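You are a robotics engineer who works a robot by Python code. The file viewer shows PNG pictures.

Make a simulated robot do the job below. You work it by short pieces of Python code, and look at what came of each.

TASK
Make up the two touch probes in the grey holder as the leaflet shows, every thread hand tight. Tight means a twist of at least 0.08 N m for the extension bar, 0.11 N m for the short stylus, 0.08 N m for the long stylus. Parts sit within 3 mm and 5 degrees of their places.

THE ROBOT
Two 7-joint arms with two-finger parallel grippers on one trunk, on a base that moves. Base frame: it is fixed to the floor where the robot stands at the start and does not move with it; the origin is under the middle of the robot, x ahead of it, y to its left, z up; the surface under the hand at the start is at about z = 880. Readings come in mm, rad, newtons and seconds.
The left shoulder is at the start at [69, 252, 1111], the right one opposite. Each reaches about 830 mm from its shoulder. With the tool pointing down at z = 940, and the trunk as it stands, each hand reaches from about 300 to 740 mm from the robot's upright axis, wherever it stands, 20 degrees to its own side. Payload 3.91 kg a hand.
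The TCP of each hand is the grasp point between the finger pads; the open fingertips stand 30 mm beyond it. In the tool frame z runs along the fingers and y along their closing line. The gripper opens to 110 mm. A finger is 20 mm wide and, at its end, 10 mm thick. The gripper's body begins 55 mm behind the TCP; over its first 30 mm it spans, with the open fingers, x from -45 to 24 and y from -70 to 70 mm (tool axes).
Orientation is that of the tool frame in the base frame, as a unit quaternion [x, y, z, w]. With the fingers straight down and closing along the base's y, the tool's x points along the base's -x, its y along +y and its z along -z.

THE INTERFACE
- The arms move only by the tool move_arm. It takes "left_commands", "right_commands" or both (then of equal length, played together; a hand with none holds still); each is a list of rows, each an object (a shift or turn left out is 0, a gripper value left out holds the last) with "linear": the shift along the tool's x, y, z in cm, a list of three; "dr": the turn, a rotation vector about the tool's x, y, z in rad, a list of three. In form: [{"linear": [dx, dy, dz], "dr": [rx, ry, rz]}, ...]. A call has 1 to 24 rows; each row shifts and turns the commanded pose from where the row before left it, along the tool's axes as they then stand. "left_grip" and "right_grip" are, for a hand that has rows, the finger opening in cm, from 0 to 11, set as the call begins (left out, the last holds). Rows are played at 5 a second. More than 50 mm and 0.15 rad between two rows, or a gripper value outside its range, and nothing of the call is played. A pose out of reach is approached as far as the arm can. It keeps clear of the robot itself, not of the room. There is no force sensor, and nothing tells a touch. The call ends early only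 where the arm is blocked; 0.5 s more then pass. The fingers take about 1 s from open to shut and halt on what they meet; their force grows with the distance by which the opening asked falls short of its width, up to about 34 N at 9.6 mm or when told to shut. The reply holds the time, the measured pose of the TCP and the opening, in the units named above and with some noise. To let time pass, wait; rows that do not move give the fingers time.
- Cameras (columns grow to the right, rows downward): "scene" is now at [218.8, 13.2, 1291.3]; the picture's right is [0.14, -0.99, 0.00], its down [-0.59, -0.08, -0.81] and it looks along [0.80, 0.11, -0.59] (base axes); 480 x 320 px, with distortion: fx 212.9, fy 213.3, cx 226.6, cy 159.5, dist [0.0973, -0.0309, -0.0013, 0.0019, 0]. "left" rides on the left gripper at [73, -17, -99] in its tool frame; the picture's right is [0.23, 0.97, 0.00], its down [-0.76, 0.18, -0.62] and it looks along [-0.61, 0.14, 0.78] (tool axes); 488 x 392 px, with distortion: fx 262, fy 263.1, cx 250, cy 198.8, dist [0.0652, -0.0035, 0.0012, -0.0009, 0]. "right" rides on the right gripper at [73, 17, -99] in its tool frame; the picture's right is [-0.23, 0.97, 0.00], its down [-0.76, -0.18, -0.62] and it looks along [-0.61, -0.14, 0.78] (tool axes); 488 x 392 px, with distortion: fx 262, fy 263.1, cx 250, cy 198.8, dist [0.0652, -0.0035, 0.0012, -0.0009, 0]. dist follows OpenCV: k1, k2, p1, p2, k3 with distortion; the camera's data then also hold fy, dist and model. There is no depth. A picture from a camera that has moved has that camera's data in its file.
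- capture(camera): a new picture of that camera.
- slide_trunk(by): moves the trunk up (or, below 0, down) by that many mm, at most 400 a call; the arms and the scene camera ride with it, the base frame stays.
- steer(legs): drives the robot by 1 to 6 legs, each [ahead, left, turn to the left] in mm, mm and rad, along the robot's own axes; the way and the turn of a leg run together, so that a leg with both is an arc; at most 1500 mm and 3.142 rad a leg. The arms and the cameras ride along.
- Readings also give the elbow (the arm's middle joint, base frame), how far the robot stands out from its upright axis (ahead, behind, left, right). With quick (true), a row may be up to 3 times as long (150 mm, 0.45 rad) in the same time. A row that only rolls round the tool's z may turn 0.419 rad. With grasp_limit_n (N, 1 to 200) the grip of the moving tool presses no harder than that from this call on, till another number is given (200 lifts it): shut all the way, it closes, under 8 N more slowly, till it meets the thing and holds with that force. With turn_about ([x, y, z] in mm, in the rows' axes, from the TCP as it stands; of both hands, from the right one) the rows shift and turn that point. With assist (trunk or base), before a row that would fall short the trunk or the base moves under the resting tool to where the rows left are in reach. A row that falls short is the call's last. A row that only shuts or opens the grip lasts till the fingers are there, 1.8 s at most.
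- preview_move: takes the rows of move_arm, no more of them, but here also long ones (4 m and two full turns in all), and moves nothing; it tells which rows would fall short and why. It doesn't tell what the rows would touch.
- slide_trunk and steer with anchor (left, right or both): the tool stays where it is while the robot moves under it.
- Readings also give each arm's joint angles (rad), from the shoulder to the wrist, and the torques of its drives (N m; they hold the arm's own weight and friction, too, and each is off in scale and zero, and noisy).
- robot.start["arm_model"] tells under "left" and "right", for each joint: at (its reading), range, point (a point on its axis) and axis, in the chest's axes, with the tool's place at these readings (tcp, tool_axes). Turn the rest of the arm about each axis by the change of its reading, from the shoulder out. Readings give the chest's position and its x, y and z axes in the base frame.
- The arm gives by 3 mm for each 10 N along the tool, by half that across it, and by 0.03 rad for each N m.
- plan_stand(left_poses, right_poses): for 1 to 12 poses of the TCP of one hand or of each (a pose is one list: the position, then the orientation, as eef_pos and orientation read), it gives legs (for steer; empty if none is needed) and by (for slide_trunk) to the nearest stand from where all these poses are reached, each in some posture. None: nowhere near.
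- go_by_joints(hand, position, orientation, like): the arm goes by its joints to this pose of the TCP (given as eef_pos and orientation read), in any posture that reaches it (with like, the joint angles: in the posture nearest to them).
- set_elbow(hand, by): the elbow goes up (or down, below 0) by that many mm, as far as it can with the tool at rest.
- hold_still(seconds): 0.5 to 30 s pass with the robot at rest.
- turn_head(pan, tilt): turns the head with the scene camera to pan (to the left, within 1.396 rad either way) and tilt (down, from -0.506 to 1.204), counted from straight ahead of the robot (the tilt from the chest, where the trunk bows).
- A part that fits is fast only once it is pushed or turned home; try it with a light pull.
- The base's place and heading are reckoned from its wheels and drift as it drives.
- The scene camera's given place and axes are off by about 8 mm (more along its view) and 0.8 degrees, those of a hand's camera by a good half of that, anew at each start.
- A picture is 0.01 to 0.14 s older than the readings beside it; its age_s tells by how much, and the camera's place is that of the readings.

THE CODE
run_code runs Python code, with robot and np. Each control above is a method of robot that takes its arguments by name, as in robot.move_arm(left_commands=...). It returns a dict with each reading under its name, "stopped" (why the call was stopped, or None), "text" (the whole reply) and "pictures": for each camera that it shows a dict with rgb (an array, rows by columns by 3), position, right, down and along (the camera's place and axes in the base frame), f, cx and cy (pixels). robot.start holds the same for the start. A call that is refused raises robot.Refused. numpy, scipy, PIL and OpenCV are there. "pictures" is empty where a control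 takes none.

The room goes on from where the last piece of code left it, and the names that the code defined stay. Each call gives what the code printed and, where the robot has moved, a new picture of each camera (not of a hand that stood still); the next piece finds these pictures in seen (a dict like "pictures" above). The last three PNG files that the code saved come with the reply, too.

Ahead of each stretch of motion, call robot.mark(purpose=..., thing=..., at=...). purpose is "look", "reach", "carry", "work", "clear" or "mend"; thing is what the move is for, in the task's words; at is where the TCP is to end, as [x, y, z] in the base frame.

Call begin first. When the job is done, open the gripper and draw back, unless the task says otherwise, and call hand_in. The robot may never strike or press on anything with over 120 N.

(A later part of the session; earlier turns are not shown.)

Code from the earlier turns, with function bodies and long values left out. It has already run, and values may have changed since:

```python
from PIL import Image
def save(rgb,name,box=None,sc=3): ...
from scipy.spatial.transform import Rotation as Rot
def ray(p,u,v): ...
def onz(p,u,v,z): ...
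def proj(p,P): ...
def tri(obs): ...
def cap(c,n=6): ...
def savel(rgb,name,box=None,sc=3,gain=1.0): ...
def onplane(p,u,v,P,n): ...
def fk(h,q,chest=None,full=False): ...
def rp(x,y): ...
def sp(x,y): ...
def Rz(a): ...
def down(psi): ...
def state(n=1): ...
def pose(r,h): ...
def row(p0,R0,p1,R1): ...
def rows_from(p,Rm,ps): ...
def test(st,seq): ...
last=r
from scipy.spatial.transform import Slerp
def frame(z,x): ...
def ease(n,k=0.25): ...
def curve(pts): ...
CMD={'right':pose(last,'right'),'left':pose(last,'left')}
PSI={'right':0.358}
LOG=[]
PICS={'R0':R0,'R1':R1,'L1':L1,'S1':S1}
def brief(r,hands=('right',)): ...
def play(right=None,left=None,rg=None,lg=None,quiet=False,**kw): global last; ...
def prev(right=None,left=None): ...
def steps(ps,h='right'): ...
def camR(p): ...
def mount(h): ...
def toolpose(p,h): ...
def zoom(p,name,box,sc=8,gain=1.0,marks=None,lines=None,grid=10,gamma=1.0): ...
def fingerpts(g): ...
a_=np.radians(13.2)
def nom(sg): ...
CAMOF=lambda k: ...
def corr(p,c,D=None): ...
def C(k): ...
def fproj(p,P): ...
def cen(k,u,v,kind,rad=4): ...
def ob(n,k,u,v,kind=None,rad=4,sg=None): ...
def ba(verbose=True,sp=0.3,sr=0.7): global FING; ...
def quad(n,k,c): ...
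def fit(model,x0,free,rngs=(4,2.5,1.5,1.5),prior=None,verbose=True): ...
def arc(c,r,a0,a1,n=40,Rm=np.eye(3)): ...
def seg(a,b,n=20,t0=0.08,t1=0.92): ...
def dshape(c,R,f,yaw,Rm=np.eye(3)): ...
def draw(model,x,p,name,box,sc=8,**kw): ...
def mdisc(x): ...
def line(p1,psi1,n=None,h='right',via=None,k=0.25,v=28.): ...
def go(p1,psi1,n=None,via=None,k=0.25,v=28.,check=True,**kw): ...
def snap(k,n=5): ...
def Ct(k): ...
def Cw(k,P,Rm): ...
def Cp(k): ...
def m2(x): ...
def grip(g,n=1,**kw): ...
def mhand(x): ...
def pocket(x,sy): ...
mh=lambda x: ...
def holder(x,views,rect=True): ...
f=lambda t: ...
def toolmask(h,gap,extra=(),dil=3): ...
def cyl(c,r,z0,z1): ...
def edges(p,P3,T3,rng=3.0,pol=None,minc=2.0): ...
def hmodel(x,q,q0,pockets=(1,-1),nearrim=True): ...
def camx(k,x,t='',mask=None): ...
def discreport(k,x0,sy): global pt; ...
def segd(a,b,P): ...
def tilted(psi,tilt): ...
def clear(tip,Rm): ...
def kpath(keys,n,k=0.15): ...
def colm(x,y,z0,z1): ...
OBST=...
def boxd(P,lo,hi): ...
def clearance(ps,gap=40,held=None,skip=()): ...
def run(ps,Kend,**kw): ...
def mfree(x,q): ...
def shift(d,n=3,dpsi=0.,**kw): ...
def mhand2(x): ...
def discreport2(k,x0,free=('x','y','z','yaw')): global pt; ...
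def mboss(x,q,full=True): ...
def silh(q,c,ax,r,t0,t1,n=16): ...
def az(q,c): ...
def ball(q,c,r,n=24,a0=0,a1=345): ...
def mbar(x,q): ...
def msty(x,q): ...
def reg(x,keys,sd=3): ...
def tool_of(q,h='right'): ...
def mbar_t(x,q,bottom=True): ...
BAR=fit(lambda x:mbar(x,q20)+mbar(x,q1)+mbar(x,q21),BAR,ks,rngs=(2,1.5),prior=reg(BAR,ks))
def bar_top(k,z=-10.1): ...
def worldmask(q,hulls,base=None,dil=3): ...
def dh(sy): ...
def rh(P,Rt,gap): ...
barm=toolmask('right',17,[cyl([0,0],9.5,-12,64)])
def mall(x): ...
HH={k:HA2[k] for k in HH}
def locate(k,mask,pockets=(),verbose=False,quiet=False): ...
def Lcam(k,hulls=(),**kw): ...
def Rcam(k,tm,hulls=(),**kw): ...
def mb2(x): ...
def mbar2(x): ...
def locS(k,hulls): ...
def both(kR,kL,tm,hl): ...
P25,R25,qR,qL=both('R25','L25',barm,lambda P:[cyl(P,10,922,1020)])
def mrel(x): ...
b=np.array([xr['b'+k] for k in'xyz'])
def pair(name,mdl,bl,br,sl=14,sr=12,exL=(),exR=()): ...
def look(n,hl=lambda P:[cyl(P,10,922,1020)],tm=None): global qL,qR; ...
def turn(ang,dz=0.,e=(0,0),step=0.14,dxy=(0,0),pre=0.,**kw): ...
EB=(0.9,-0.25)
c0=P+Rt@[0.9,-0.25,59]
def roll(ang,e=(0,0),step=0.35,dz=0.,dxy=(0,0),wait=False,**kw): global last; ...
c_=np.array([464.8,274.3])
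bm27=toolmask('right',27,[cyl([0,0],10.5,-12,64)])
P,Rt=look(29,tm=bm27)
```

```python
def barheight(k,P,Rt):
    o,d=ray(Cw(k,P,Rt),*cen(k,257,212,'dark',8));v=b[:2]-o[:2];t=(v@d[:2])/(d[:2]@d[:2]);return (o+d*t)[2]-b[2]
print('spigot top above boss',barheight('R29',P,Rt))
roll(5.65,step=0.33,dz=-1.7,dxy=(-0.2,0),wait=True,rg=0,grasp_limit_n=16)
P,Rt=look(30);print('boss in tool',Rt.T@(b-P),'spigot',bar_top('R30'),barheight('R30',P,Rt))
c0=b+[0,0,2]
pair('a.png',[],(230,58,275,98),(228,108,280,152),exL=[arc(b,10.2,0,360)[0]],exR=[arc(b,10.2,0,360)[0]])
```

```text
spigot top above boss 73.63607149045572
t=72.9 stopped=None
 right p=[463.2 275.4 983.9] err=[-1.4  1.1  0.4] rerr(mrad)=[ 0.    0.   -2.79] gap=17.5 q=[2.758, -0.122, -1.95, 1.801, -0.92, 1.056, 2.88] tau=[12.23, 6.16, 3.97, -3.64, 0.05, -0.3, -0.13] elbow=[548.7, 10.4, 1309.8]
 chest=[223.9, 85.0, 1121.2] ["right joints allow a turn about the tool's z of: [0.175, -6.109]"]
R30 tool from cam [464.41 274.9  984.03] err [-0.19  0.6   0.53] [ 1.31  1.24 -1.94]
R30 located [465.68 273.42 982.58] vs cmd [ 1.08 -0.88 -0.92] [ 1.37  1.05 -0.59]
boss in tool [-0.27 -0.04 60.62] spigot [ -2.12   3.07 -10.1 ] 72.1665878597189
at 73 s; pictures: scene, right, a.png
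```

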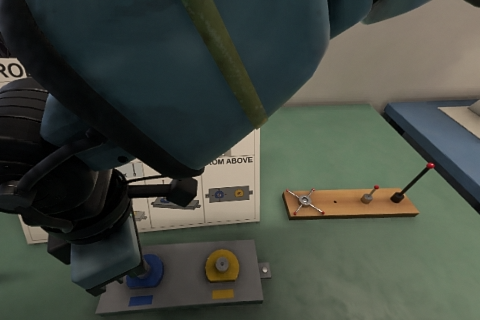

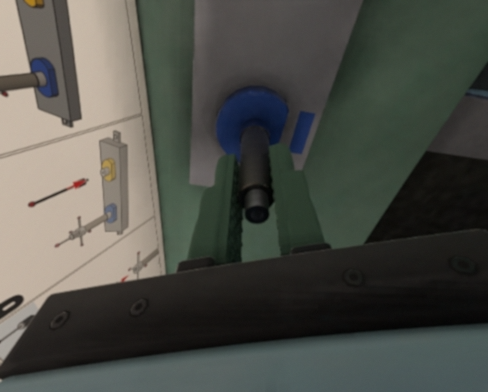

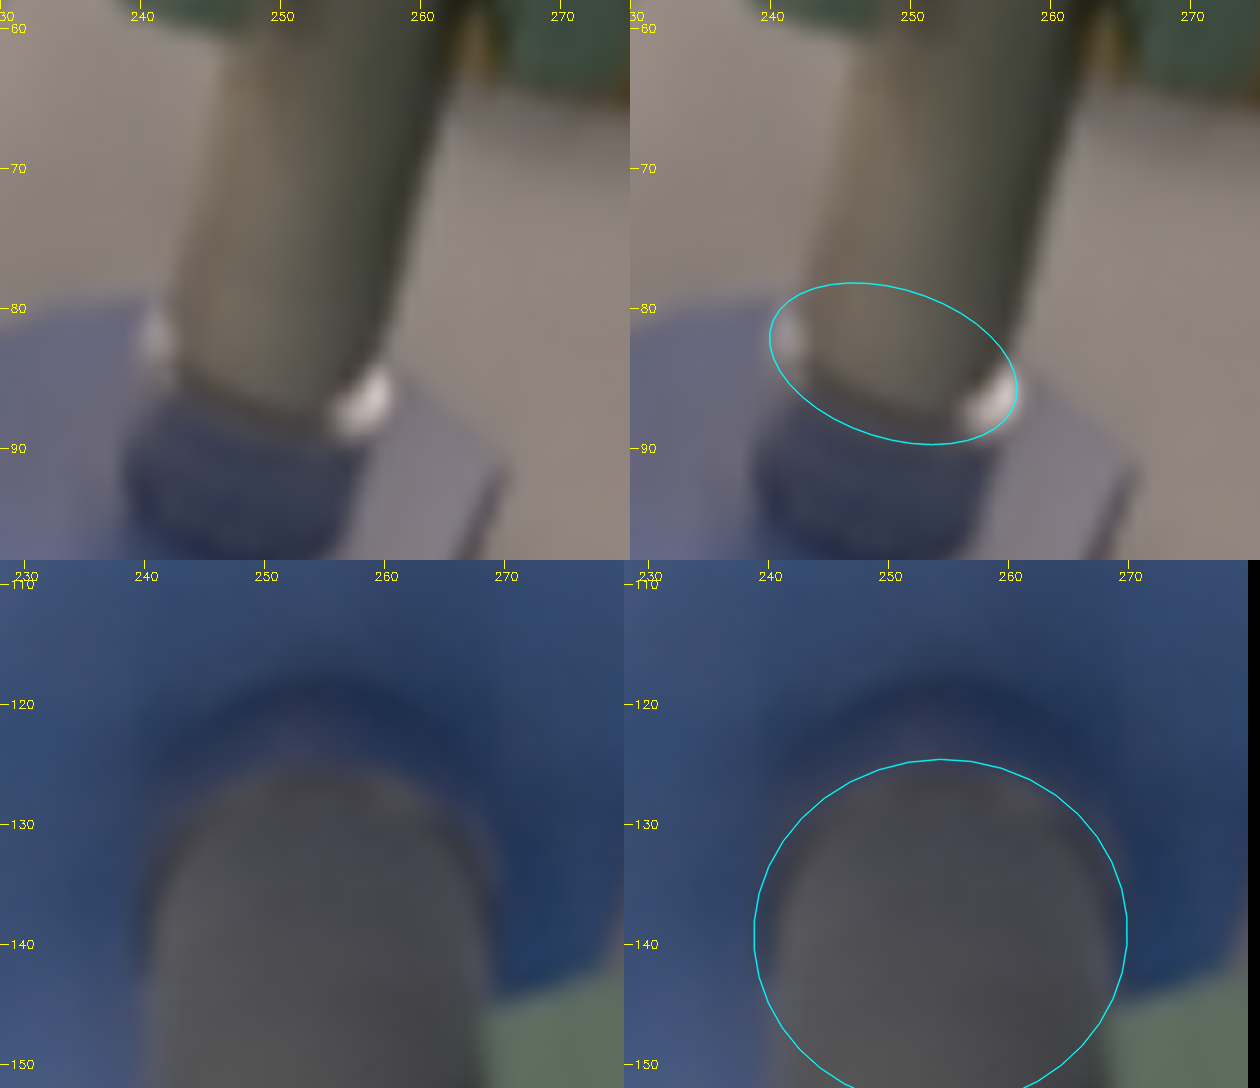

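```python
roll(-5.65,step=0.39,dz=0.8,wait=True,rg=27)
roll(5.65,step=0.33,dz=-1.8,wait=True,rg=0,grasp_limit_n=16)
P,Rt=look(31);print('boss in tool',Rt.T@(b-P),'spigot',bar_top('R31'),barheight('R31',P,Rt))
pair('a.png',[],(230,58,275,98),(228,108,280,152),exL=[arc(b,10.2,0,360)[0]],exR=[arc(b,10.2,0,360)[0]])
```

```text
t=77.0 stopped=None
 right p=[463.4 275.7 984.3] err=[-1.2  1.4 -0. ] rerr(mrad)=[ 2.87 -2.79  4.74] gap=27.3 q=[2.213, -0.037, -1.487, 1.803, -1.426, 1.614, -2.543] tau=[14.58, 1.78, 7.08, -1.63, 0.15, -0.07, -0.13] elbow=[622.9, 8.8, 1156.5]
 chest=[225.8, 85.3, 1119.0] ["right joints allow a turn about the tool's z of: [5.76, -0.349]"]
t=82.1 stopped=None
 right p=[463.5 275.3 983.4] err=[-1.1  1.   0.9] rerr(mrad)=[ 2.68  0.92 -5.47] gap=17.6 q=[2.742, -0.115, -1.937, 1.801, -0.937, 1.068, 2.892] tau=[12.86, 6.5, 4.09, -4.62, -0.3, -0.17, -0.12] elbow=[551.6, 5.9, 1305.2]
 chest=[224.6, 84.7, 1120.6] ["right joints allow a turn about the tool's z of: [0.175, -6.109]"]
R31 tool from cam [464.65 274.55 982.66] err [0.05 0.25 0.16] [ 3.07 -1.57 -4.27]
R31 located [465.66 273.21 982.17] vs cmd [ 1.06 -1.09 -0.33] [ 3.01 -1.71 -3.09]
boss in tool [-0.45  0.01 60.21] spigot [ -4.91  -1.45 -10.1 ] 75.2656045677877
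at 82 s; pictures: scene, a.png
```

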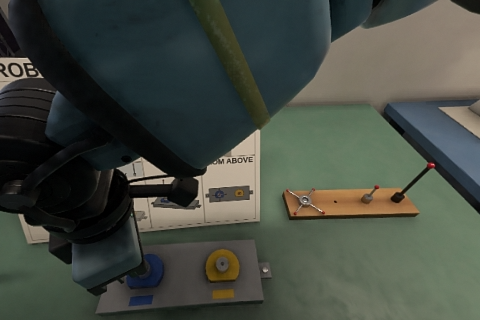

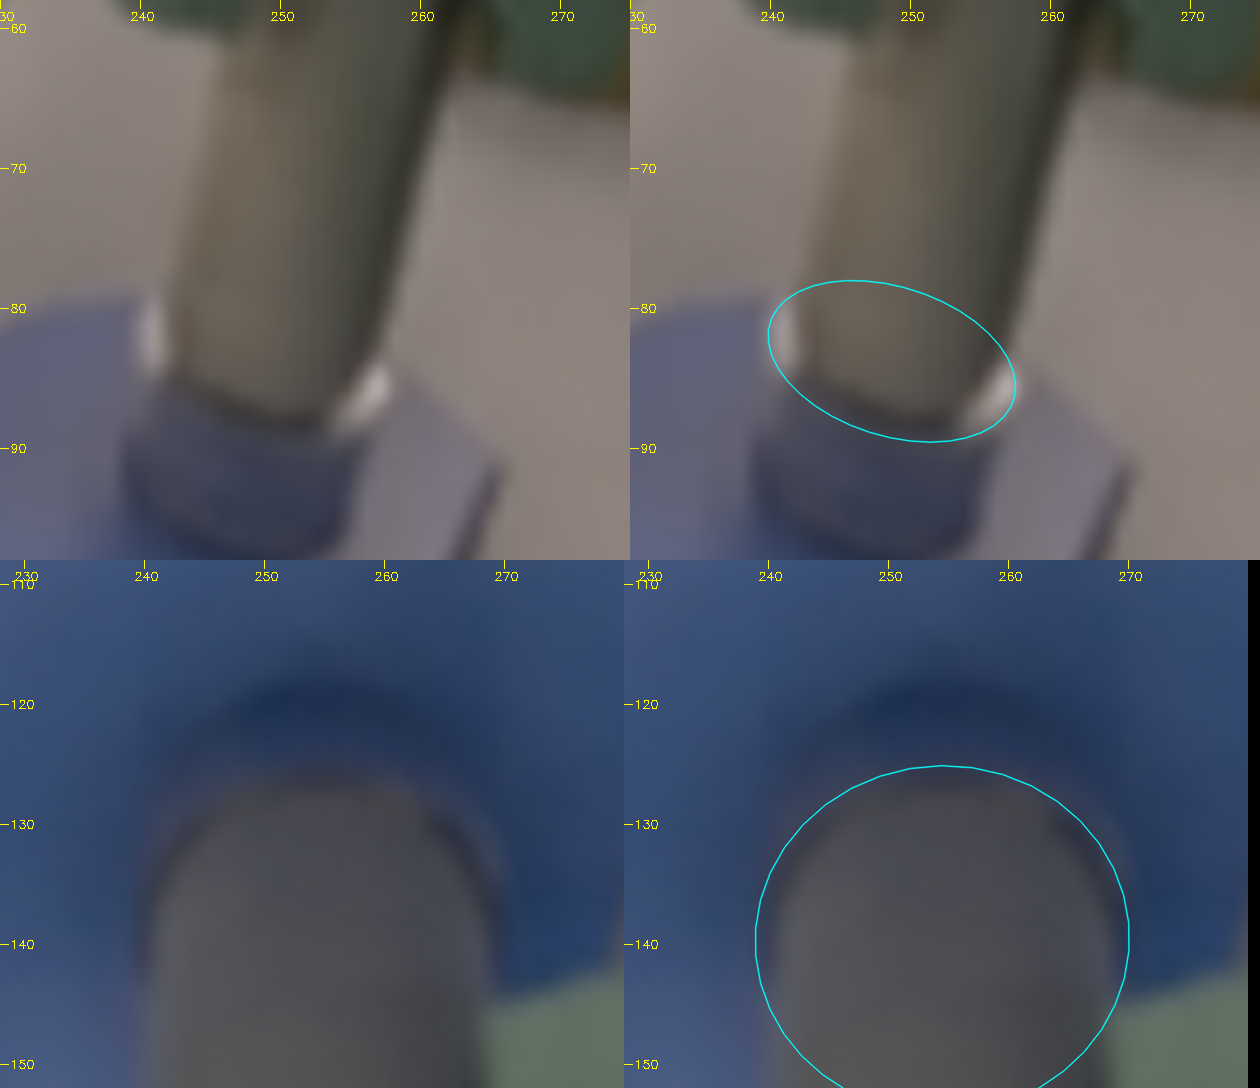

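```python
def spig(k,tm,x0=None):
    P,Rt=locate(k,worldmask(C(k),dh(1)+dh(-1),tm,4),quiet=True);q=Cw(k,P,Rt)
    def m(x):
        c=np.array([x['x'],x['y'],x['z']]);a=az(q,c);return [(q,*arc(c,BAR['rs'],a+90,a+270,24),None)]
    # unknown: height and sideways place; depth held on the boss axis
    v=(b-q['position'])[:2];v/=np.linalg.norm(v);w=np.array([-v[1],v[0]])
    x=fit(lambda x:m(dict(x=b[0]+w[0]*x['s'],y=b[1]+w[1]*x['s'],z=x['z'])),dict(s=0,z=b[2]+73.5),['s','z'],rngs=(4,2,1.5),verbose=False)
    return round(x['z']-b[2],2),round(x['s'],2),round(P[2],2)
for k,tm in(('R26',barm),('R27',barm),('R28',barm),('R29',bm27),('R30',barm),('R31',barm)): print(k,spig(k,tm))
Image.fromarray(np.vstack([np.hstack([zoom(PICS['R%d'%k],None,(236,170,280,228),8,gamma=0.5) for k in(28,29,30,31)]),np.hstack([zoom(PICS['L%d'%k],None,(238,72,260,100),16,gamma=0.7) for k in(26,28,30,31)])])).save('a.png')
print([r['right_joint torques'][6] for r in LOG])
```

```text
R26 (np.float64(74.48), np.float64(-0.26), np.float64(984.98))
R27 (np.float64(73.77), np.float64(0.72), np.float64(984.76))
R28 (np.float64(74.09), np.float64(-0.09), np.float64(984.23))
R29 (np.float64(73.6), np.float64(-0.1), np.float64(983.65))
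R30 (np.float64(72.64), np.float64(-0.06), np.float64(982.58))
R31 (np.float64(71.6), np.float64(0.05), np.float64(982.17))
[-0.16, -0.18, -0.23, -0.16, -0.1, -0.08, -0.09, -0.19, -0.09, -0.06, -0.18, -0.04, -0.14, -0.13, -0.13, -0.06, -0.11, -0.08, -0.07, 0.05, -0.11, -0.17, -0.17, -0.15, -0.08, -0.21, -0.17, -0.04, -0.14, -0.12, -0.21, -0.13, -0.13, -0.12]
at 82 s; pictures: a.png
```

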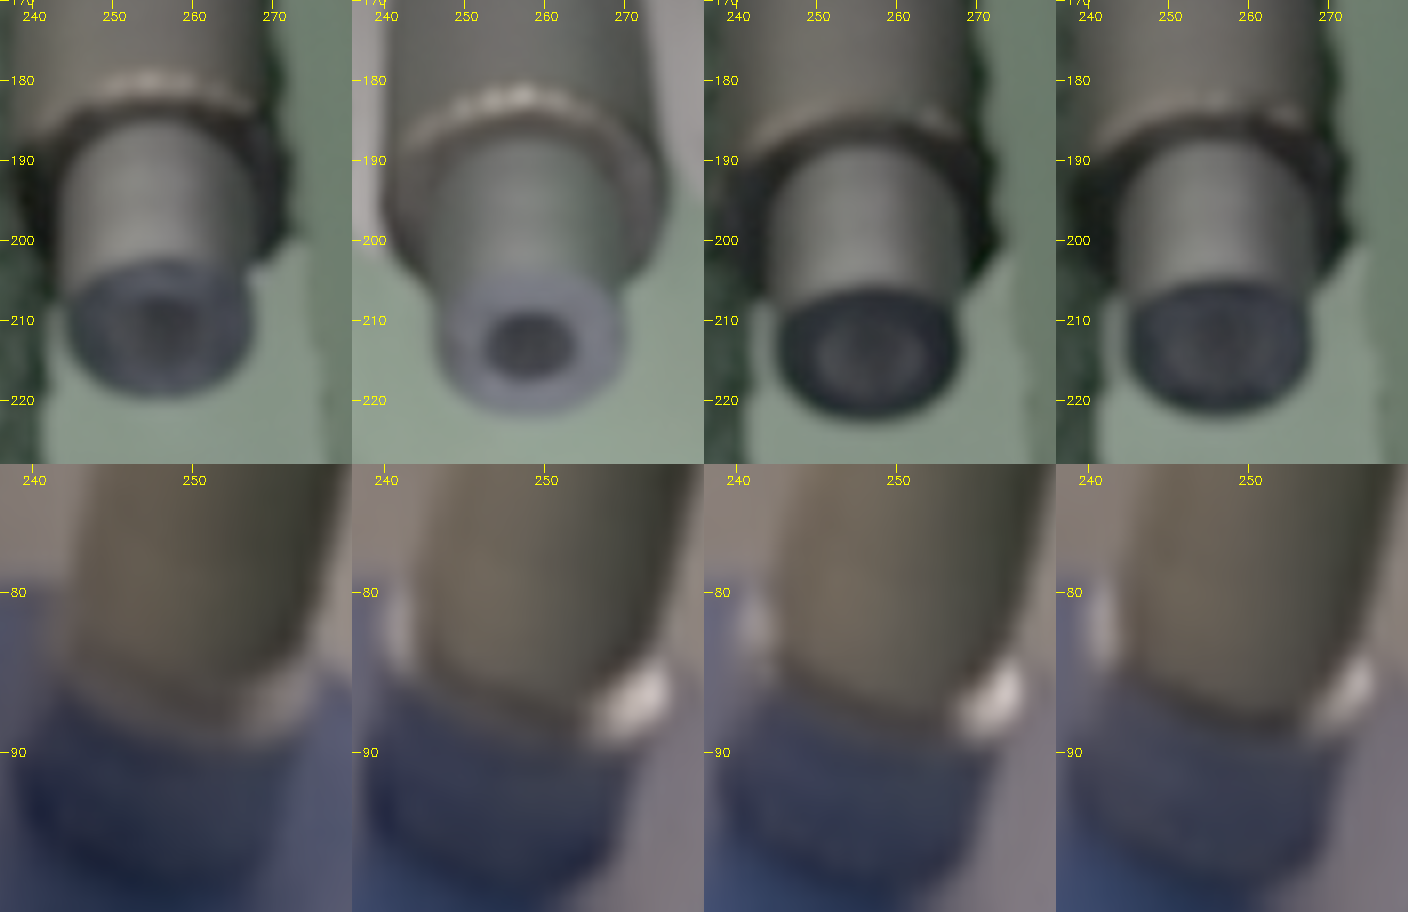

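```python
roll(-5.65,step=0.39,dz=0.8,wait=True,rg=27)
roll(1.9,step=0.3,dz=-1.5,wait=True,rg=0,grasp_limit_n=16)
snap('R32');print(spig('R32',barm))
```

```text
t=86.2 stopped=None
 right p=[464.4 274.  983.8] err=[-0.2 -0.3  0.5] rerr(mrad)=[5.61 2.91 4.74] gap=27.0 q=[2.21, -0.035, -1.489, 1.803, -1.424, 1.609, -2.543] tau=[14.59, 1.91, 7.22, -0.65, 0.13, -0.12, -0.09] elbow=[623.3, 8.6, 1156.4]
 chest=[225.4, 84.2, 1118.6] ["right joints allow a turn about the tool's z of: [5.76, -0.349]"]
t=89.4 stopped=None
 right p=[464.8 273.8 983.5] err=[ 0.2 -0.5  1.7] rerr(mrad)=[-3.17 -7.61 -3.02] gap=17.8 q=[2.313, -0.037, -1.581, 1.798, -1.347, 1.506, -0.658] tau=[13.91, 2.1, 6.83, -1.78, -0.1, -0.73, -0.1] elbow=[616.5, 7.3, 1186.9]
 chest=[225.4, 84.8, 1119.9] ["right joints allow a turn about the tool's z of: [3.84, -2.269]"]
R32 tool from cam [465.01 274.7  982.14] err [0.41 0.4  0.34] [-3.5  -4.66  1.4 ]
(np.float64(71.86), np.float64(0.71), np.float64(981.6))
at 89 s; pictures: scene, right
```

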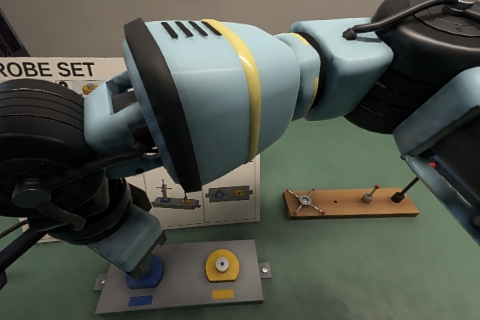

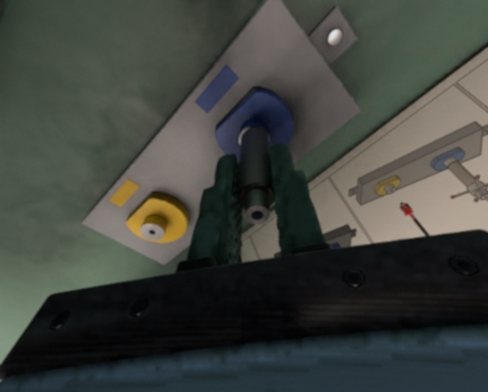

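```python
roll(1.9,step=0.3,dz=-0.3)
snap('R33');print(spig('R33',barm))
```

```text
t=91.4 stopped=None
 right p=[464.6 273.9 983.4] err=[ 0.  -0.4  1.9] rerr(mrad)=[-3.6   2.66 -1.78] gap=17.8 q=[2.471, -0.047, -1.714, 1.796, -1.21, 1.339, 1.19] tau=[13.57, 2.58, 4.94, -3.14, -0.09, -0.39, -0.09] elbow=[603.1, 5.3, 1231.9]
 chest=[225.2, 84.6, 1119.5] ["right joints allow a turn about the tool's z of: [1.92, -4.189]"]
R33 tool from cam [465.46 276.4  981.96] err [0.86 2.1  0.46] [-2.15  2.69 -1.21]
(np.float64(70.95), np.float64(-0.72), np.float64(981.42))
at 91 s; pictures: scene, right
```

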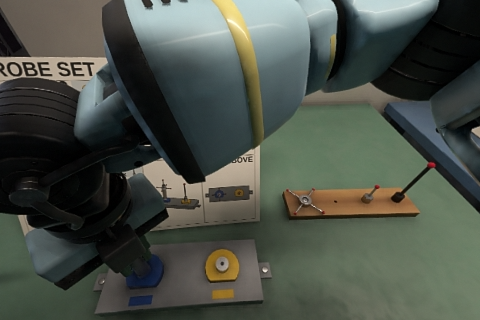

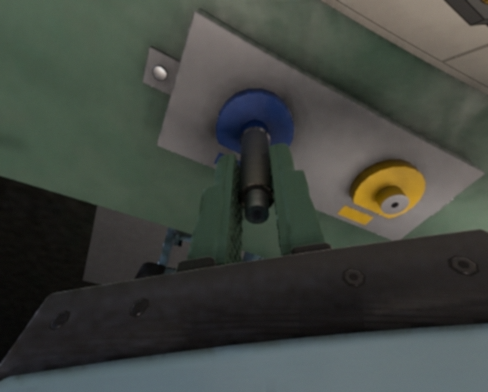

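```python
roll(1.85,step=0.3,dz=-0.3)
P,Rt=look(34);print(spig('R34',barm))
Image.fromarray(np.vstack([np.hstack([zoom(PICS['R%d'%k],None,(236,170,280,228),8,gamma=0.5) for k in(28,30,31,34)]),np.hstack([zoom(PICS['L%d'%k],None,(238,72,260,100),16,gamma=0.7) for k in(28,30,31,34)])])).save('a.png')
```

```text
t=93.3 stopped=None
 right p=[464.  274.8 982.3] err=[-0.6  0.5  1.1] rerr(mrad)=[ 0.    0.   -0.11] gap=17.8 q=[2.717, -0.106, -1.916, 1.799, -0.969, 1.094, 2.906] tau=[12.71, 5.9, 3.64, -4.24, -0.04, -0.14, -0.11] elbow=[558.0, 7.5, 1297.1]
 chest=[225.1, 84.9, 1119.6] ["right joints allow a turn about the tool's z of: [0.175, -6.109]"]
R34 tool from cam [464.17 273.09 980.66] err [-0.43 -1.21 -0.54] [0.32 1.13 1.77]
R34 located [465.83 273.55 980.74] vs cmd [ 1.23 -0.75 -0.46] [0.65 1.06 3.72]
(np.float64(71.14), np.float64(-0.31), np.float64(980.74))
at 93 s; pictures: scene, right, a.png
```

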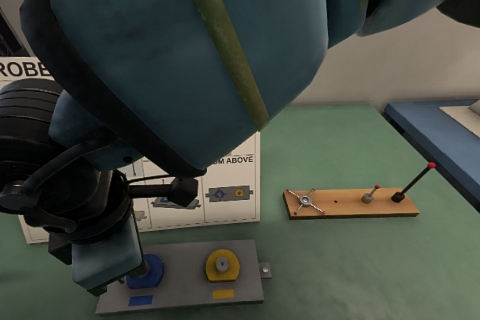

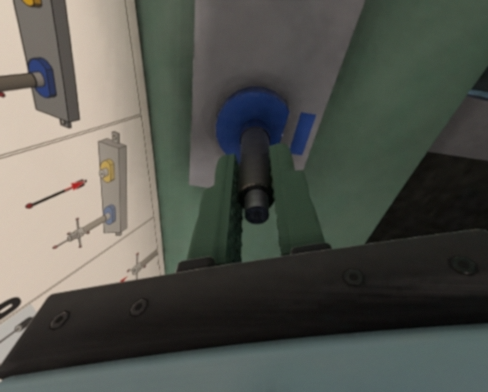

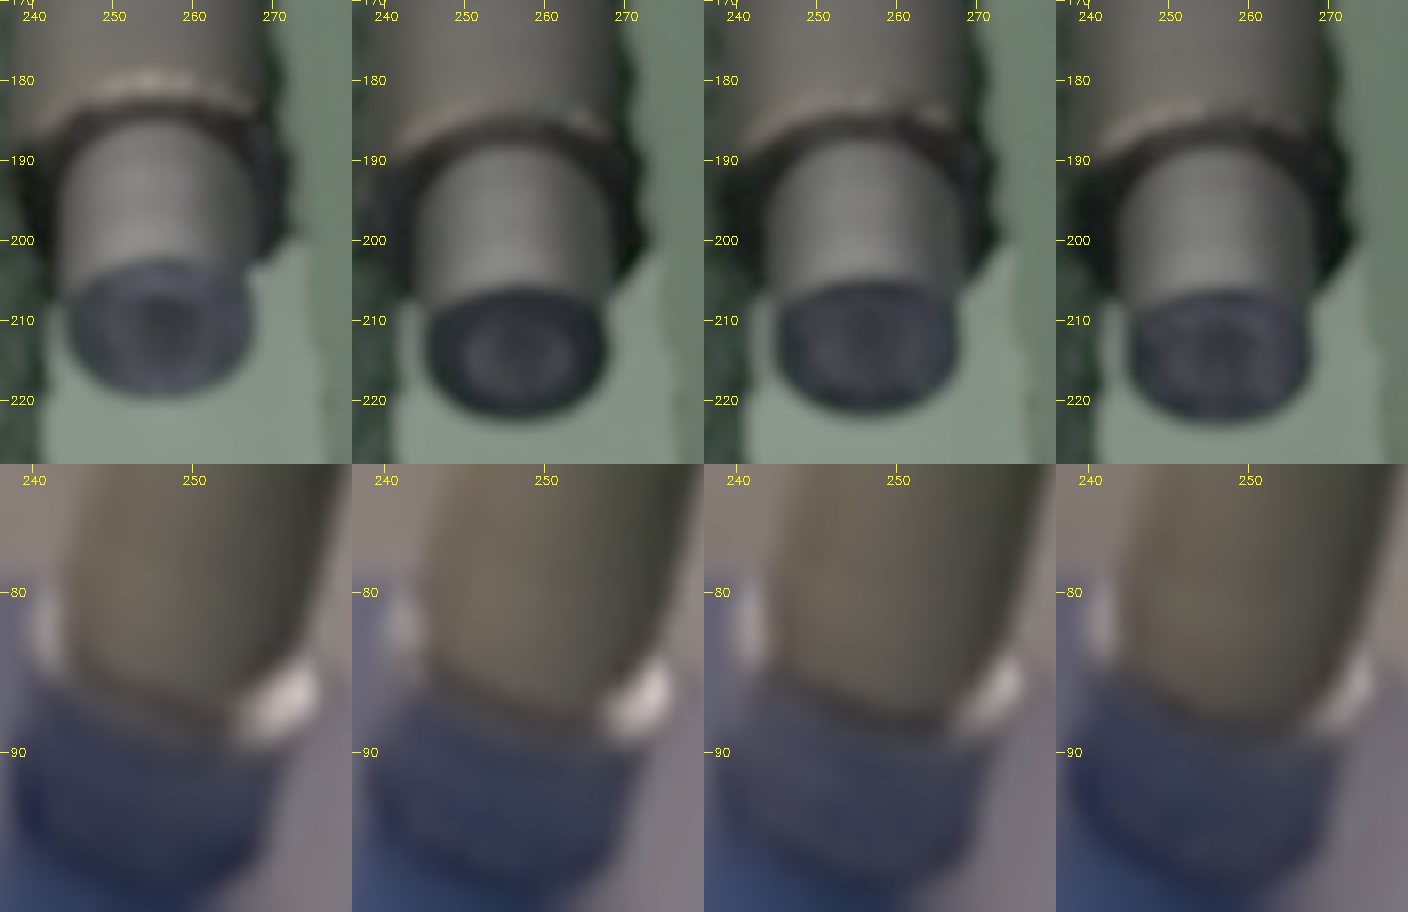

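```python
ks_=(26,28,29,30,31,34)
print(fproj(qL,[b+[0,0,59],b+[0,0,71]]))
Image.fromarray(np.hstack([zoom(PICS['L%d'%k],None,(250,0,278,60),8.5,gamma=0.6) for k in ks_])).save('a.png')
```

```text
[[262.03  25.4 ]
 [265.44  10.33]]
at 93 s; pictures: a.png
```

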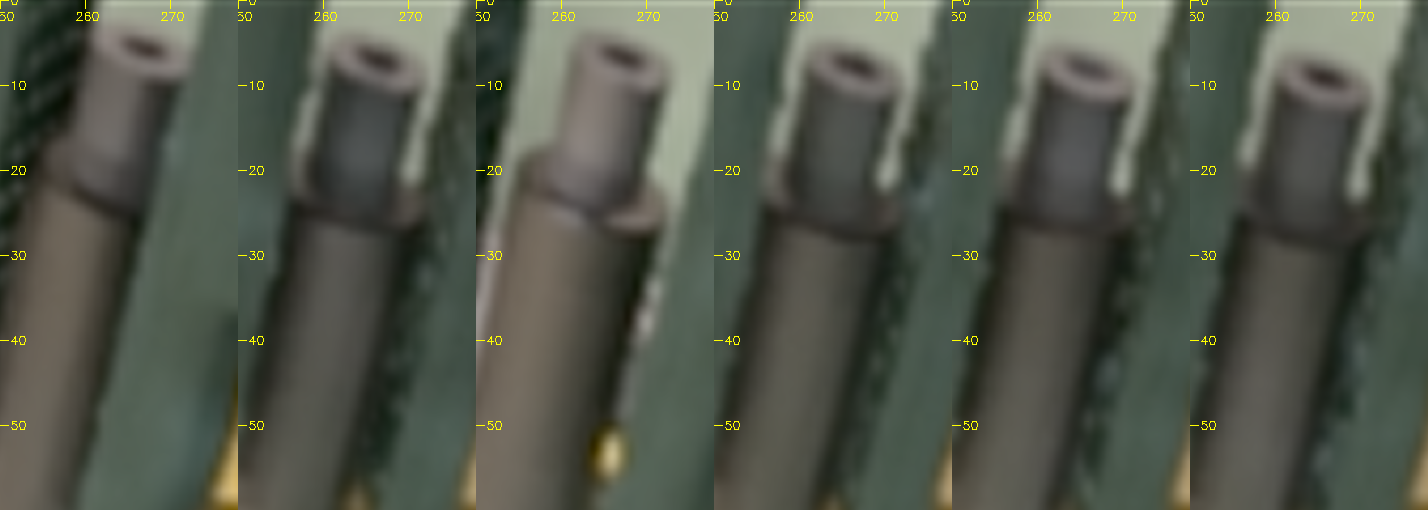

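```python
def Ltop(k,u=265.5,v=8.5,base=None):
    base=b if base is None else base
    q=Lcam(k,[cyl(base,30,base[2]+25,base[2]+110),cyl(base,10,base[2],base[2]+30)],quiet=True);o,d=ray(q,*cen(k,u,v,'dark',2));w=base[:2]-o[:2];t=(w@d[:2])/(d[:2]@d[:2]);X=o+d*t;return (X-base).round(2)
for k,uv in zip(ks_,((266.8,5.6),(266,7),(266.6,6.6),(266.4,7.7),(265.8,8.2),(265.3,9))): print(k,Ltop('L%d'%k,*uv))
roll(-5.65,step=0.39,dz=1.0,wait=True,rg=27)
PICS['L35']=cap('left',6);print(Ltop('L35',265.5,9))
roll(1.9,step=0.3,dz=-1.5,wait=True,rg=0,grasp_limit_n=16)
```

```text
26 [-0.58 -0.25 74.64]
28 [-0.42 -0.18 73.78]
29 [-0.59 -0.25 74.01]
30 [-0.97 -0.41 73.2 ]
31 [-0.04 -0.02 72.82]
34 [-0.03 -0.01 71.99]
t=97.8 stopped=None
 right p=[463.8 275.2 983.1] err=[-0.8  0.9  0.9] rerr(mrad)=[ 2.87 -2.79  4.74] gap=27.4 q=[2.203, -0.038, -1.482, 1.803, -1.435, 1.621, -2.538] tau=[15.42, 1.92, 7.37, -1.11, 0.33, 0.07, -0.12] elbow=[621.5, 10.0, 1153.8]
 chest=[225.4, 84.1, 1118.8] ["right joints allow a turn about the tool's z of: [5.76, -0.349]"]
[-0.93 -0.4  71.72]
t=100.9 stopped=None
 right p=[465.7 273.7 983.1] err=[ 1.1 -0.6  2.4] rerr(mrad)=[-2.58 -3.66  2.91] gap=17.3 q=[2.286, -0.035, -1.566, 1.799, -1.367, 1.525, -0.656] tau=[13.65, 1.79, 5.95, -1.72, 0.1, -0.64, -0.1] elbow=[616.6, 5.1, 1181.0]
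 chest=[224.2, 84.3, 1121.7] ["right joints allow a turn about the tool's z of: [3.84, -2.269]"]
at 101 s; pictures: scene, right
```

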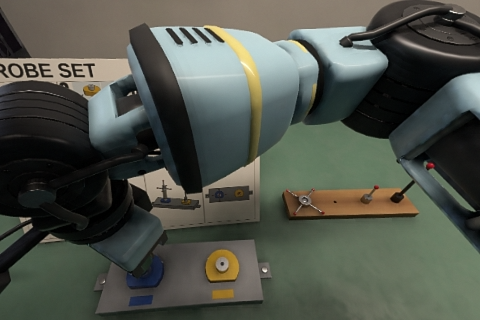

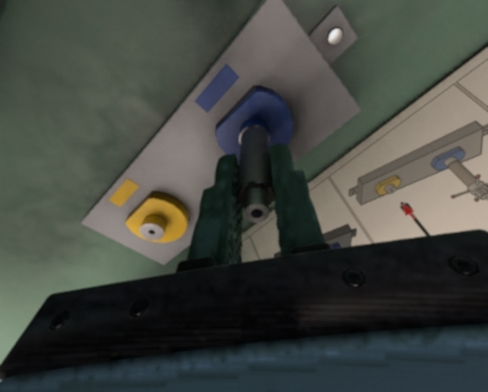

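```python
r=roll(1.9,step=0.3,dz=-0.2)
if r['right_joint torques'][6]<-0.03:
    roll(1.85,step=0.3,dz=-0.2)
    P,Rt=look(36);print(spig('R36',barm),Ltop('L36',265.3,9.5))
    Image.fromarray(np.vstack([np.hstack([zoom(PICS['L%d'%k],None,(252,0,278,32),13,gamma=0.6) for k in(30,31,34,36)]),np.hstack([zoom(PICS['L%d'%k],None,(236,72,262,100),13,gamma=0.7) for k in(30,31,34,36)])])).save('a.png')
```

```text
t=102.9 stopped=None
 right p=[465.8 274.3 981.4] err=[1.2 0.  0.9] rerr(mrad)=[0.   0.   0.91] gap=17.4 q=[2.447, -0.045, -1.712, 1.801, -1.232, 1.34, 1.194] tau=[13.24, 3.2, 5.78, -1.74, 0.45, 0.14, 0.01] elbow=[607.7, 3.1, 1230.0]
 chest=[224.8, 84.2, 1122.7] ["right joints allow a turn about the tool's z of: [1.92, -4.189]"]
at 103 s; pictures: scene, right
```

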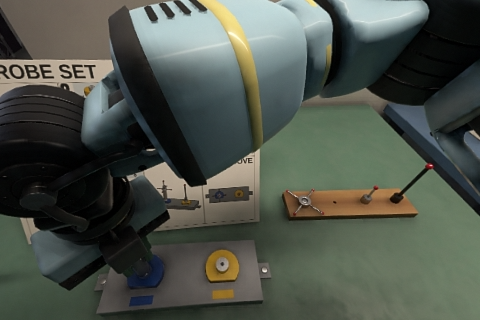

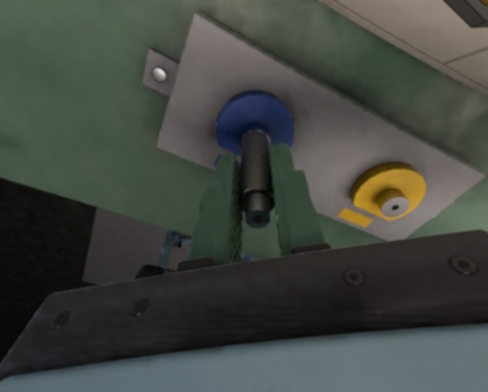

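```python
for i in range(3): roll(0.15,step=0.15)
snap('R37');PICS['L37']=cap('left',6)
Image.fromarray(np.hstack([zoom(PICS[k],None,(205,80,305,230),6,gamma=0.6) for k in('R33','R37')])).save('a.png')
```

```text
t=103.4 stopped=None
 right p=[465.8 274.1 981.3] err=[ 1.2 -0.2  0.8] rerr(mrad)=[ 2.62 -1.07  3.22] gap=17.6 q=[2.461, -0.045, -1.723, 1.801, -1.22, 1.328, 1.339] tau=[13.93, 3.64, 6.23, -2.79, 0.42, -0.19, 0.04] elbow=[601.2, 4.4, 1235.2]
 chest=[224.8, 84.4, 1122.2] ["right joints allow a turn about the tool's z of: [1.745, -4.363]"]
t=103.9 stopped=None
 right p=[466.  274.1 981.3] err=[ 1.4 -0.2  0.8] rerr(mrad)=[0.  0.  7.6] gap=17.5 q=[2.477, -0.049, -1.735, 1.801, -1.208, 1.314, 1.48] tau=[14.41, 3.91, 6.78, -2.77, 0.43, -0.23, -0.03] elbow=[599.5, 6.5, 1239.6]
 chest=[225.0, 84.4, 1122.2] ["right joints allow a turn about the tool's z of: [1.745, -4.538]"]
t=104.4 stopped=None
 right p=[465.4 273.8 981.3] err=[ 0.8 -0.5  0.8] rerr(mrad)=[-1.94 -0.49  5.64] gap=17.5 q=[2.491, -0.052, -1.747, 1.803, -1.196, 1.3, 1.625] tau=[14.15, 4.03, 6.88, -3.15, 0.21, -0.44, 0.01] elbow=[596.1, 2.4, 1243.7]
 chest=[224.8, 84.2, 1122.2] ["right joints allow a turn about the tool's z of: [1.571, -4.712]"]
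R37 tool from cam [466.03 274.05 979.53] err [ 1.43 -0.25 -0.97] [-1.71 -1.48  7.14]
at 104 s; pictures: scene, right, a.png
```

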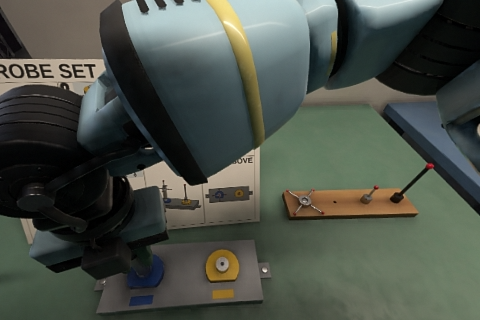

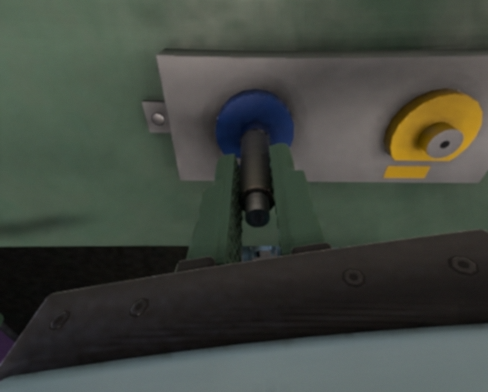

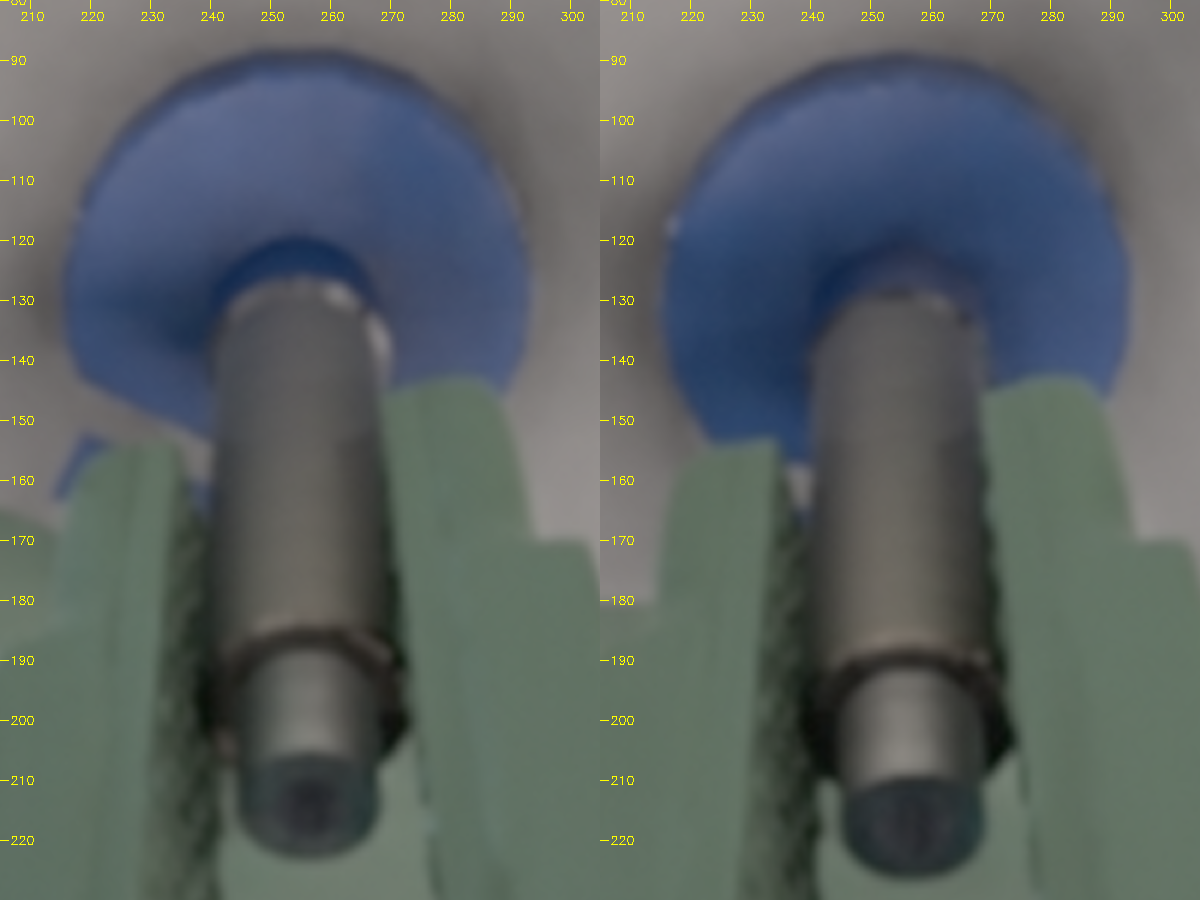

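```python
roll(0.3,step=0.15,dz=-0.8,wait=True,rg=0,grasp_limit_n=28)
for i in range(2): roll(0.15,step=0.15)
```

```text
t=105.8 stopped=None
 right p=[466.3 274.1 981.2] err=[ 1.7 -0.2  1.5] rerr(mrad)=[-1.42 -6.16 12.72] gap=17.1 q=[2.524, -0.059, -1.773, 1.801, -1.171, 1.271, 1.908] tau=[12.37, 4.02, 6.76, -2.68, 0.61, -0.69, 0.14] elbow=[589.3, 5.9, 1251.3]
 chest=[225.1, 84.1, 1122.2] ["right joints allow a turn about the tool's z of: [1.222, -4.887]"]
t=106.5 stopped=None
 right p=[466.5 274.  980.8] err=[ 1.9 -0.3  1.1] rerr(mrad)=[-4.   -0.08  4.4 ] gap=17.0 q=[2.536, -0.061, -1.787, 1.798, -1.15, 1.255, 2.049] tau=[13.15, 3.78, 6.31, -3.22, 0.25, -0.73, 0.09] elbow=[591.6, 3.3, 1253.3]
 chest=[224.8, 84.0, 1122.2] ["right joints allow a turn about the tool's z of: [1.047, -5.061]"]
t=107.0 stopped=None
 right p=[466.1 273.7 980.7] err=[ 1.5 -0.6  1. ] rerr(mrad)=[0.   0.   6.39] gap=17.3 q=[2.553, -0.063, -1.801, 1.801, -1.136, 1.234, 2.192] tau=[13.56, 4.41, 5.79, -3.76, 0.22, -0.57, 0.14] elbow=[588.0, 4.8, 1260.7]
 chest=[224.7, 84.1, 1122.2] ["right joints allow a turn about the tool's z of: [0.873, -5.236]"]
at 107 s; pictures: scene, right
```

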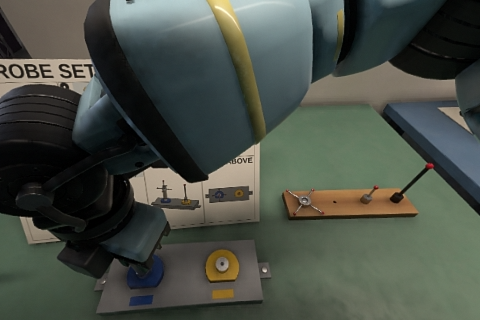

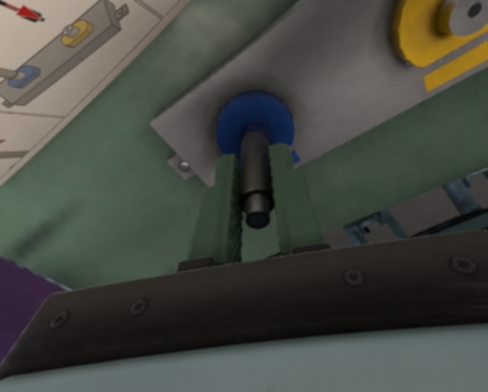

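```python
q20,q21=Cp('R20'),Cp('R21')
def mstar(x,q,arms=True):
    c=np.array([x['x'],x['y'],x['z']]);a=az(q,c)
    o=[(q,*arc(c,x['r'],0,355,48),None),(q,*arc(c,x['rh'],0,350,24),None)]
    for k in range(4):
        t=np.radians(x['yaw']+90*k);o.append((q,*ball(q,c+[x['L']*np.cos(t),x['L']*np.sin(t),-x['dz']],x['rb'],16),None))
    return o
x=dict(x=654.3,y=17.5,z=905,r=12.5,rh=6.2,yaw=59.8,L=39.2,dz=5.5,rb=2.6);ks=list(x)
STA=fit(lambda x:mstar(x,q20)+mstar(x,q21),x,ks,rngs=(2,1.5,1.2),prior=reg(x,ks))
Image.fromarray(np.hstack([draw(lambda x:mstar(x,q21),STA,q21,None,(300,45,435,175),5.5,gamma=0.7),zoom(PICS['R2'],None,(220,220,282,280),12,gamma=0.7)[:715]])).save('a.png')
OBST['asm']=np.vstack([arc([b[0],b[1],z],9,0,330,12)[0] for z in np.arange(922,994,5)]);OBST.pop('star')
psiS=np.radians(STA['yaw']-135)
b0=CMD['right'][0];p0=PSI['right'];print(p0,psiS)
ps,Ke=kpath([(b0+[0,0,30],p0+0.1,0),(b0+[6,-12,62],p0+0.3,0),([540,110,1045],p0+0.55*(psiS-p0),0),([635,25,1005],psiS-0.1,0),([STA['x'],STA['y'],955],psiS,0)],22,0.15)
aL=np.radians(HH['yaw']+90);uL=np.array([np.cos(aL),np.sin(aL),0]);RLs=frame(-uL*np.cos(.1)+[0,0,-np.sin(.1)],[0,0,1.])
def ltip(rad,z): return np.array([b[0],b[1],z])+uL*rad-30*RLs[:,2]
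pl0,Rl0=CMD['left'];pl1=ltip(105,987);sl=Slerp([0,1],Rot.from_matrix([Rl0,RLs]))
pls=[(pl0,Rl0)]*6+[(pl0+(pl1-pl0)*t,sl(t).as_matrix()) for t in ease(12,0.3)]
print(steps(ps),clearance(ps,45),prev(ps,pls),pl1)
print(clearance([(np.array([STA['x'],STA['y'],926]),down(psiS))],45),clearance([(ltip(105,987),RLs)],110),clearance([(ltip(30,987),RLs)],10))
```

```text
{'x': 654.53, 'y': 17.3, 'z': 905.62, 'r': 11.83, 'rh': 5.93, 'yaw': 59.48, 'L': 38.91, 'dz': 5.37, 'rb': 2.63} n 249 med 0.16
-3.249999999999998 -1.3180929274043525
(np.float64(27.4), np.float64(0.133)) {'leaf': (3, 'cam', 21), 'long': (139, 'body', 21), 'short': (103, 'body', 21), 'Y': (88, 'fing', 0), 'asm': (0, 'fing', 0), 'forearm': 141} left hand would fall short: row 14, 15, 16, 17 (row 14: joint 3, 5 at its end (1 is at the shoulder); short by 8.0 mm and 0.035 rad; another posture of the arm reaches the last pose; with assist the robot looks for a place from which the rows are in reach) [431.63 404.27 990.  ]
Traceback (most recent call last):
  File "code67", line 21, in <module>
    print(clearance([(np.array([STA['x'],STA['y'],926]),down(psiS))],45),clearance([(ltip(105,987),RLs)],110),clearance([(ltip(30,987),RLs)],10))
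                                                                         ~~~~~~~~~^^^^^^^^^^^^^^^^^^^^^^^^^^^
  File "code31", line 23, in clearance
    fa=[clear(P+30*Rm[:,2],Rm) for P,Rm in ps];o['forearm']=min(min(f[1]) for f in fa if f[1])
                                                            ~~~^^^^^^^^^^^^^^^^^^^^^^^^^^^^^^^
ValueError: min() iterable argument is empty
at 107 s; pictures: scene, a.png
```

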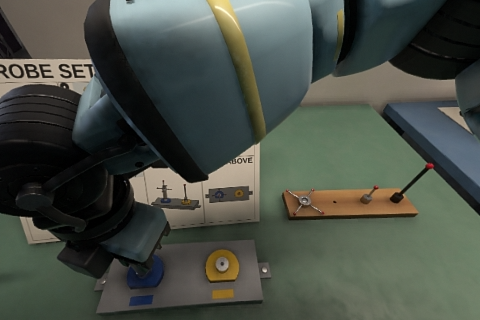

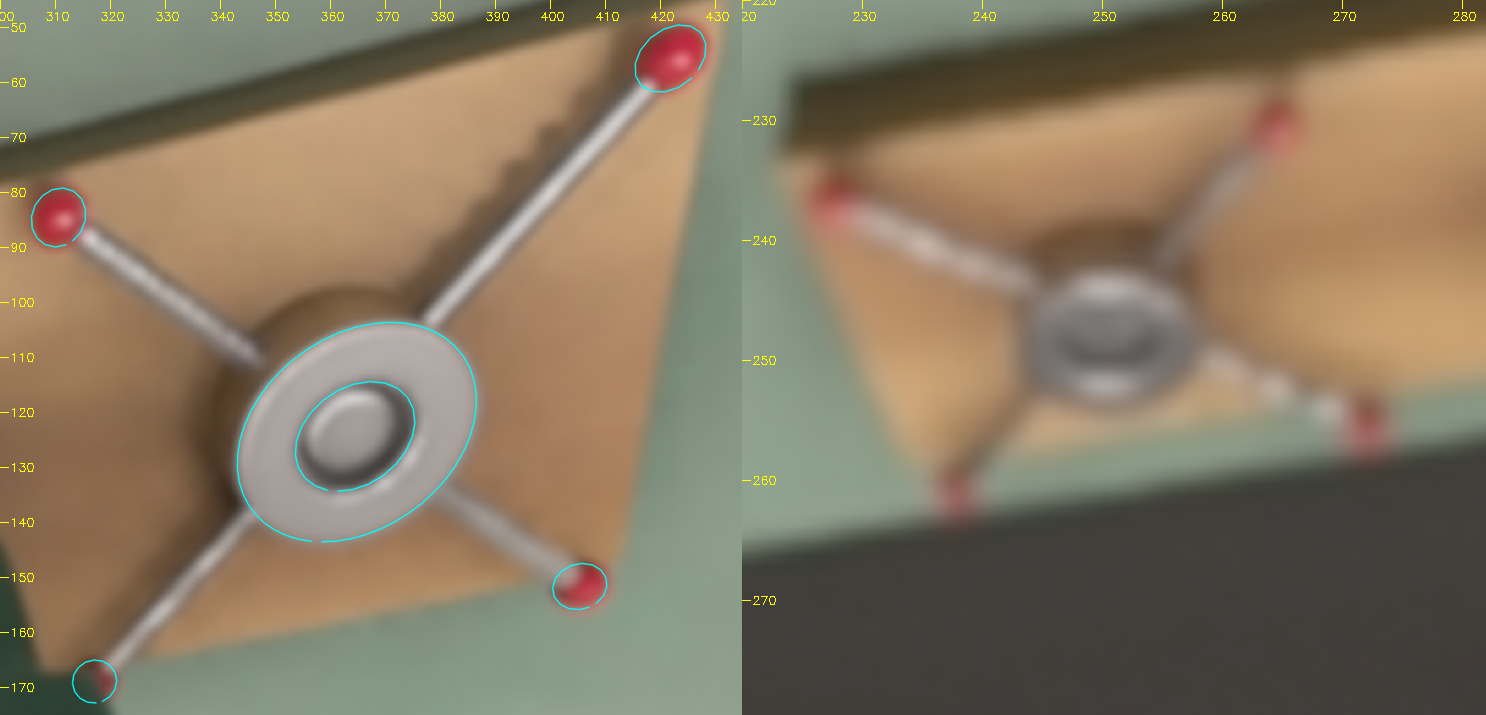

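```python
def clearance(ps,gap=40,held=None,skip=(),h='right'):
    o={}
    for i,(P,Rm) in enumerate(ps):
        for nm,X in OBST.items():
            if nm in skip: continue
            Q=(X-P)@Rm;Qc=Q@Rz(a_ if h=='right' else -a_)
            ds={'fing':min(boxd(Q,[-11,gap/2,-55],[11,gap/2+17,30]),boxd(Q,[-11,-gap/2-17,-55],[11,-gap/2,30])),'body':boxd(Q,[-45,-70,-135],[30,70,-55]),'cam':boxd(Qc,[45,-24,-150],[112,24,-80]),'wrist':boxd(Q,[-45,-45,-235],[45,45,-135])}
            if held: ds['held']=boxd(Q,*held)
            for k,v in ds.items():
                if v<o.get(nm,(1e9,))[0]: o[nm]=(round(float(v)),k,i)
    if h=='right':
        fa=[clear(P+30*Rm[:,2],Rm) for P,Rm in ps];o['forearm']=min(min(f[1]) for f in fa if f[1])
    return o
psiS=np.radians(STA['yaw']-225)
ps,Ke=kpath([(b0+[0,0,30],p0,0),(b0+[4,-8,62],p0+0.03,0),([530,110,1045],p0+0.55*(psiS-p0),0),([630,20,1005],psiS-0.02,0),([STA['x'],STA['y'],955],psiS,0)],18,0.2)
print(steps(ps),clearance(ps,42),prev(ps),clearance([(np.array([STA['x'],STA['y'],926]),down(psiS))],42))
ballL=np.array([b[0],b[1],987])+uL*38.9
def lpose(azd,tl,back):
    u=np.array([np.cos(np.radians(azd)),np.sin(np.radians(azd)),0]);Rm=frame(-u*np.cos(tl)+[0,0,-np.sin(tl)],[0,0,1.]);return ballL-(30-7+back)*Rm[:,2],Rm
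for azd in(104.5,110,115,120):
    for tl in(0.1,0.2,0.3):
        A=lpose(azd,tl,75);B=lpose(azd,tl,0);print(azd,tl,prev(None,[A,B])[:130],clearance([A],110,h='left',skip=('long','short','Y','asm')),clearance([B],10,h='left',skip=('long','short','Y','asm')))
```

```text
(np.float64(34.1), np.float64(0.033)) {'leaf': (30, 'body', 17), 'long': (114, 'body', 17), 'short': (85, 'body', 17), 'Y': (90, 'fing', 0), 'asm': (12, 'fing', 2), 'forearm': 141} every row is in reach {'leaf': (29, 'body', 0), 'long': (113, 'body', 0), 'short': (65, 'body', 0), 'Y': (143, 'body', 0), 'asm': (228, 'body', 0), 'forearm': 131}
104.5 0.1 left hand would fall short: row 1, 2 (row 1: joint 3, 5 at its end (1 is at the shoulder); short by 30.0 mm and 0.105 rad; another {'leaf': (35, 'body', 0)} {'leaf': (34, 'body', 0)}
104.5 0.2 every row is in reach {'leaf': (43, 'body', 0)} {'leaf': (38, 'body', 0)}
104.5 0.3 every row is in reach {'leaf': (51, 'body', 0)} {'leaf': (43, 'body', 0)}
110 0.1 left hand would fall short: row 1, 2 (row 1: joint 3, 5 at its end (1 is at the shoulder); short by 19.0 mm and 0.052 rad; another {'leaf': (48, 'body', 0)} {'leaf': (41, 'body', 0)}
110 0.2 left hand would fall short: row 1 (row 1: joint 5 at its end (1 is at the shoulder); short by 7.0 mm and 0.017 rad; another postur {'leaf': (56, 'body', 0)} {'leaf': (46, 'body', 0)}
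110 0.3 every row is in reach {'leaf': (62, 'fing', 0)} {'leaf': (50, 'body', 0)}
115 0.1 left hand would fall short: row 1, 2 (row 1: joint 3, 5 at its end (1 is at the shoulder); short by 7.0 mm and 0.017 rad; another  {'leaf': (61, 'fing', 0)} {'leaf': (48, 'body', 0)}
115 0.2 every row is in reach {'leaf': (64, 'fing', 0)} {'leaf': (53, 'body', 0)}
115 0.3 every row is in reach {'leaf': (67, 'fing', 0)} {'leaf': (57, 'body', 0)}
120 0.1 left hand would fall short: row 2 (row 2: joint 3, 5 at its end (1 is at the shoulder); short by 63.0 mm and 0.0 rad; another post {'leaf': (67, 'fing', 0)} {'leaf': (55, 'body', 0)}
120 0.2 every row is in reach {'leaf': (70, 'fing', 0)} {'leaf': (60, 'body', 0)}
120 0.3 every row is in reach {'leaf': (74, 'fing', 0)} {'leaf': (65, 'body', 0)}
at 107 s; pictures: scene
```

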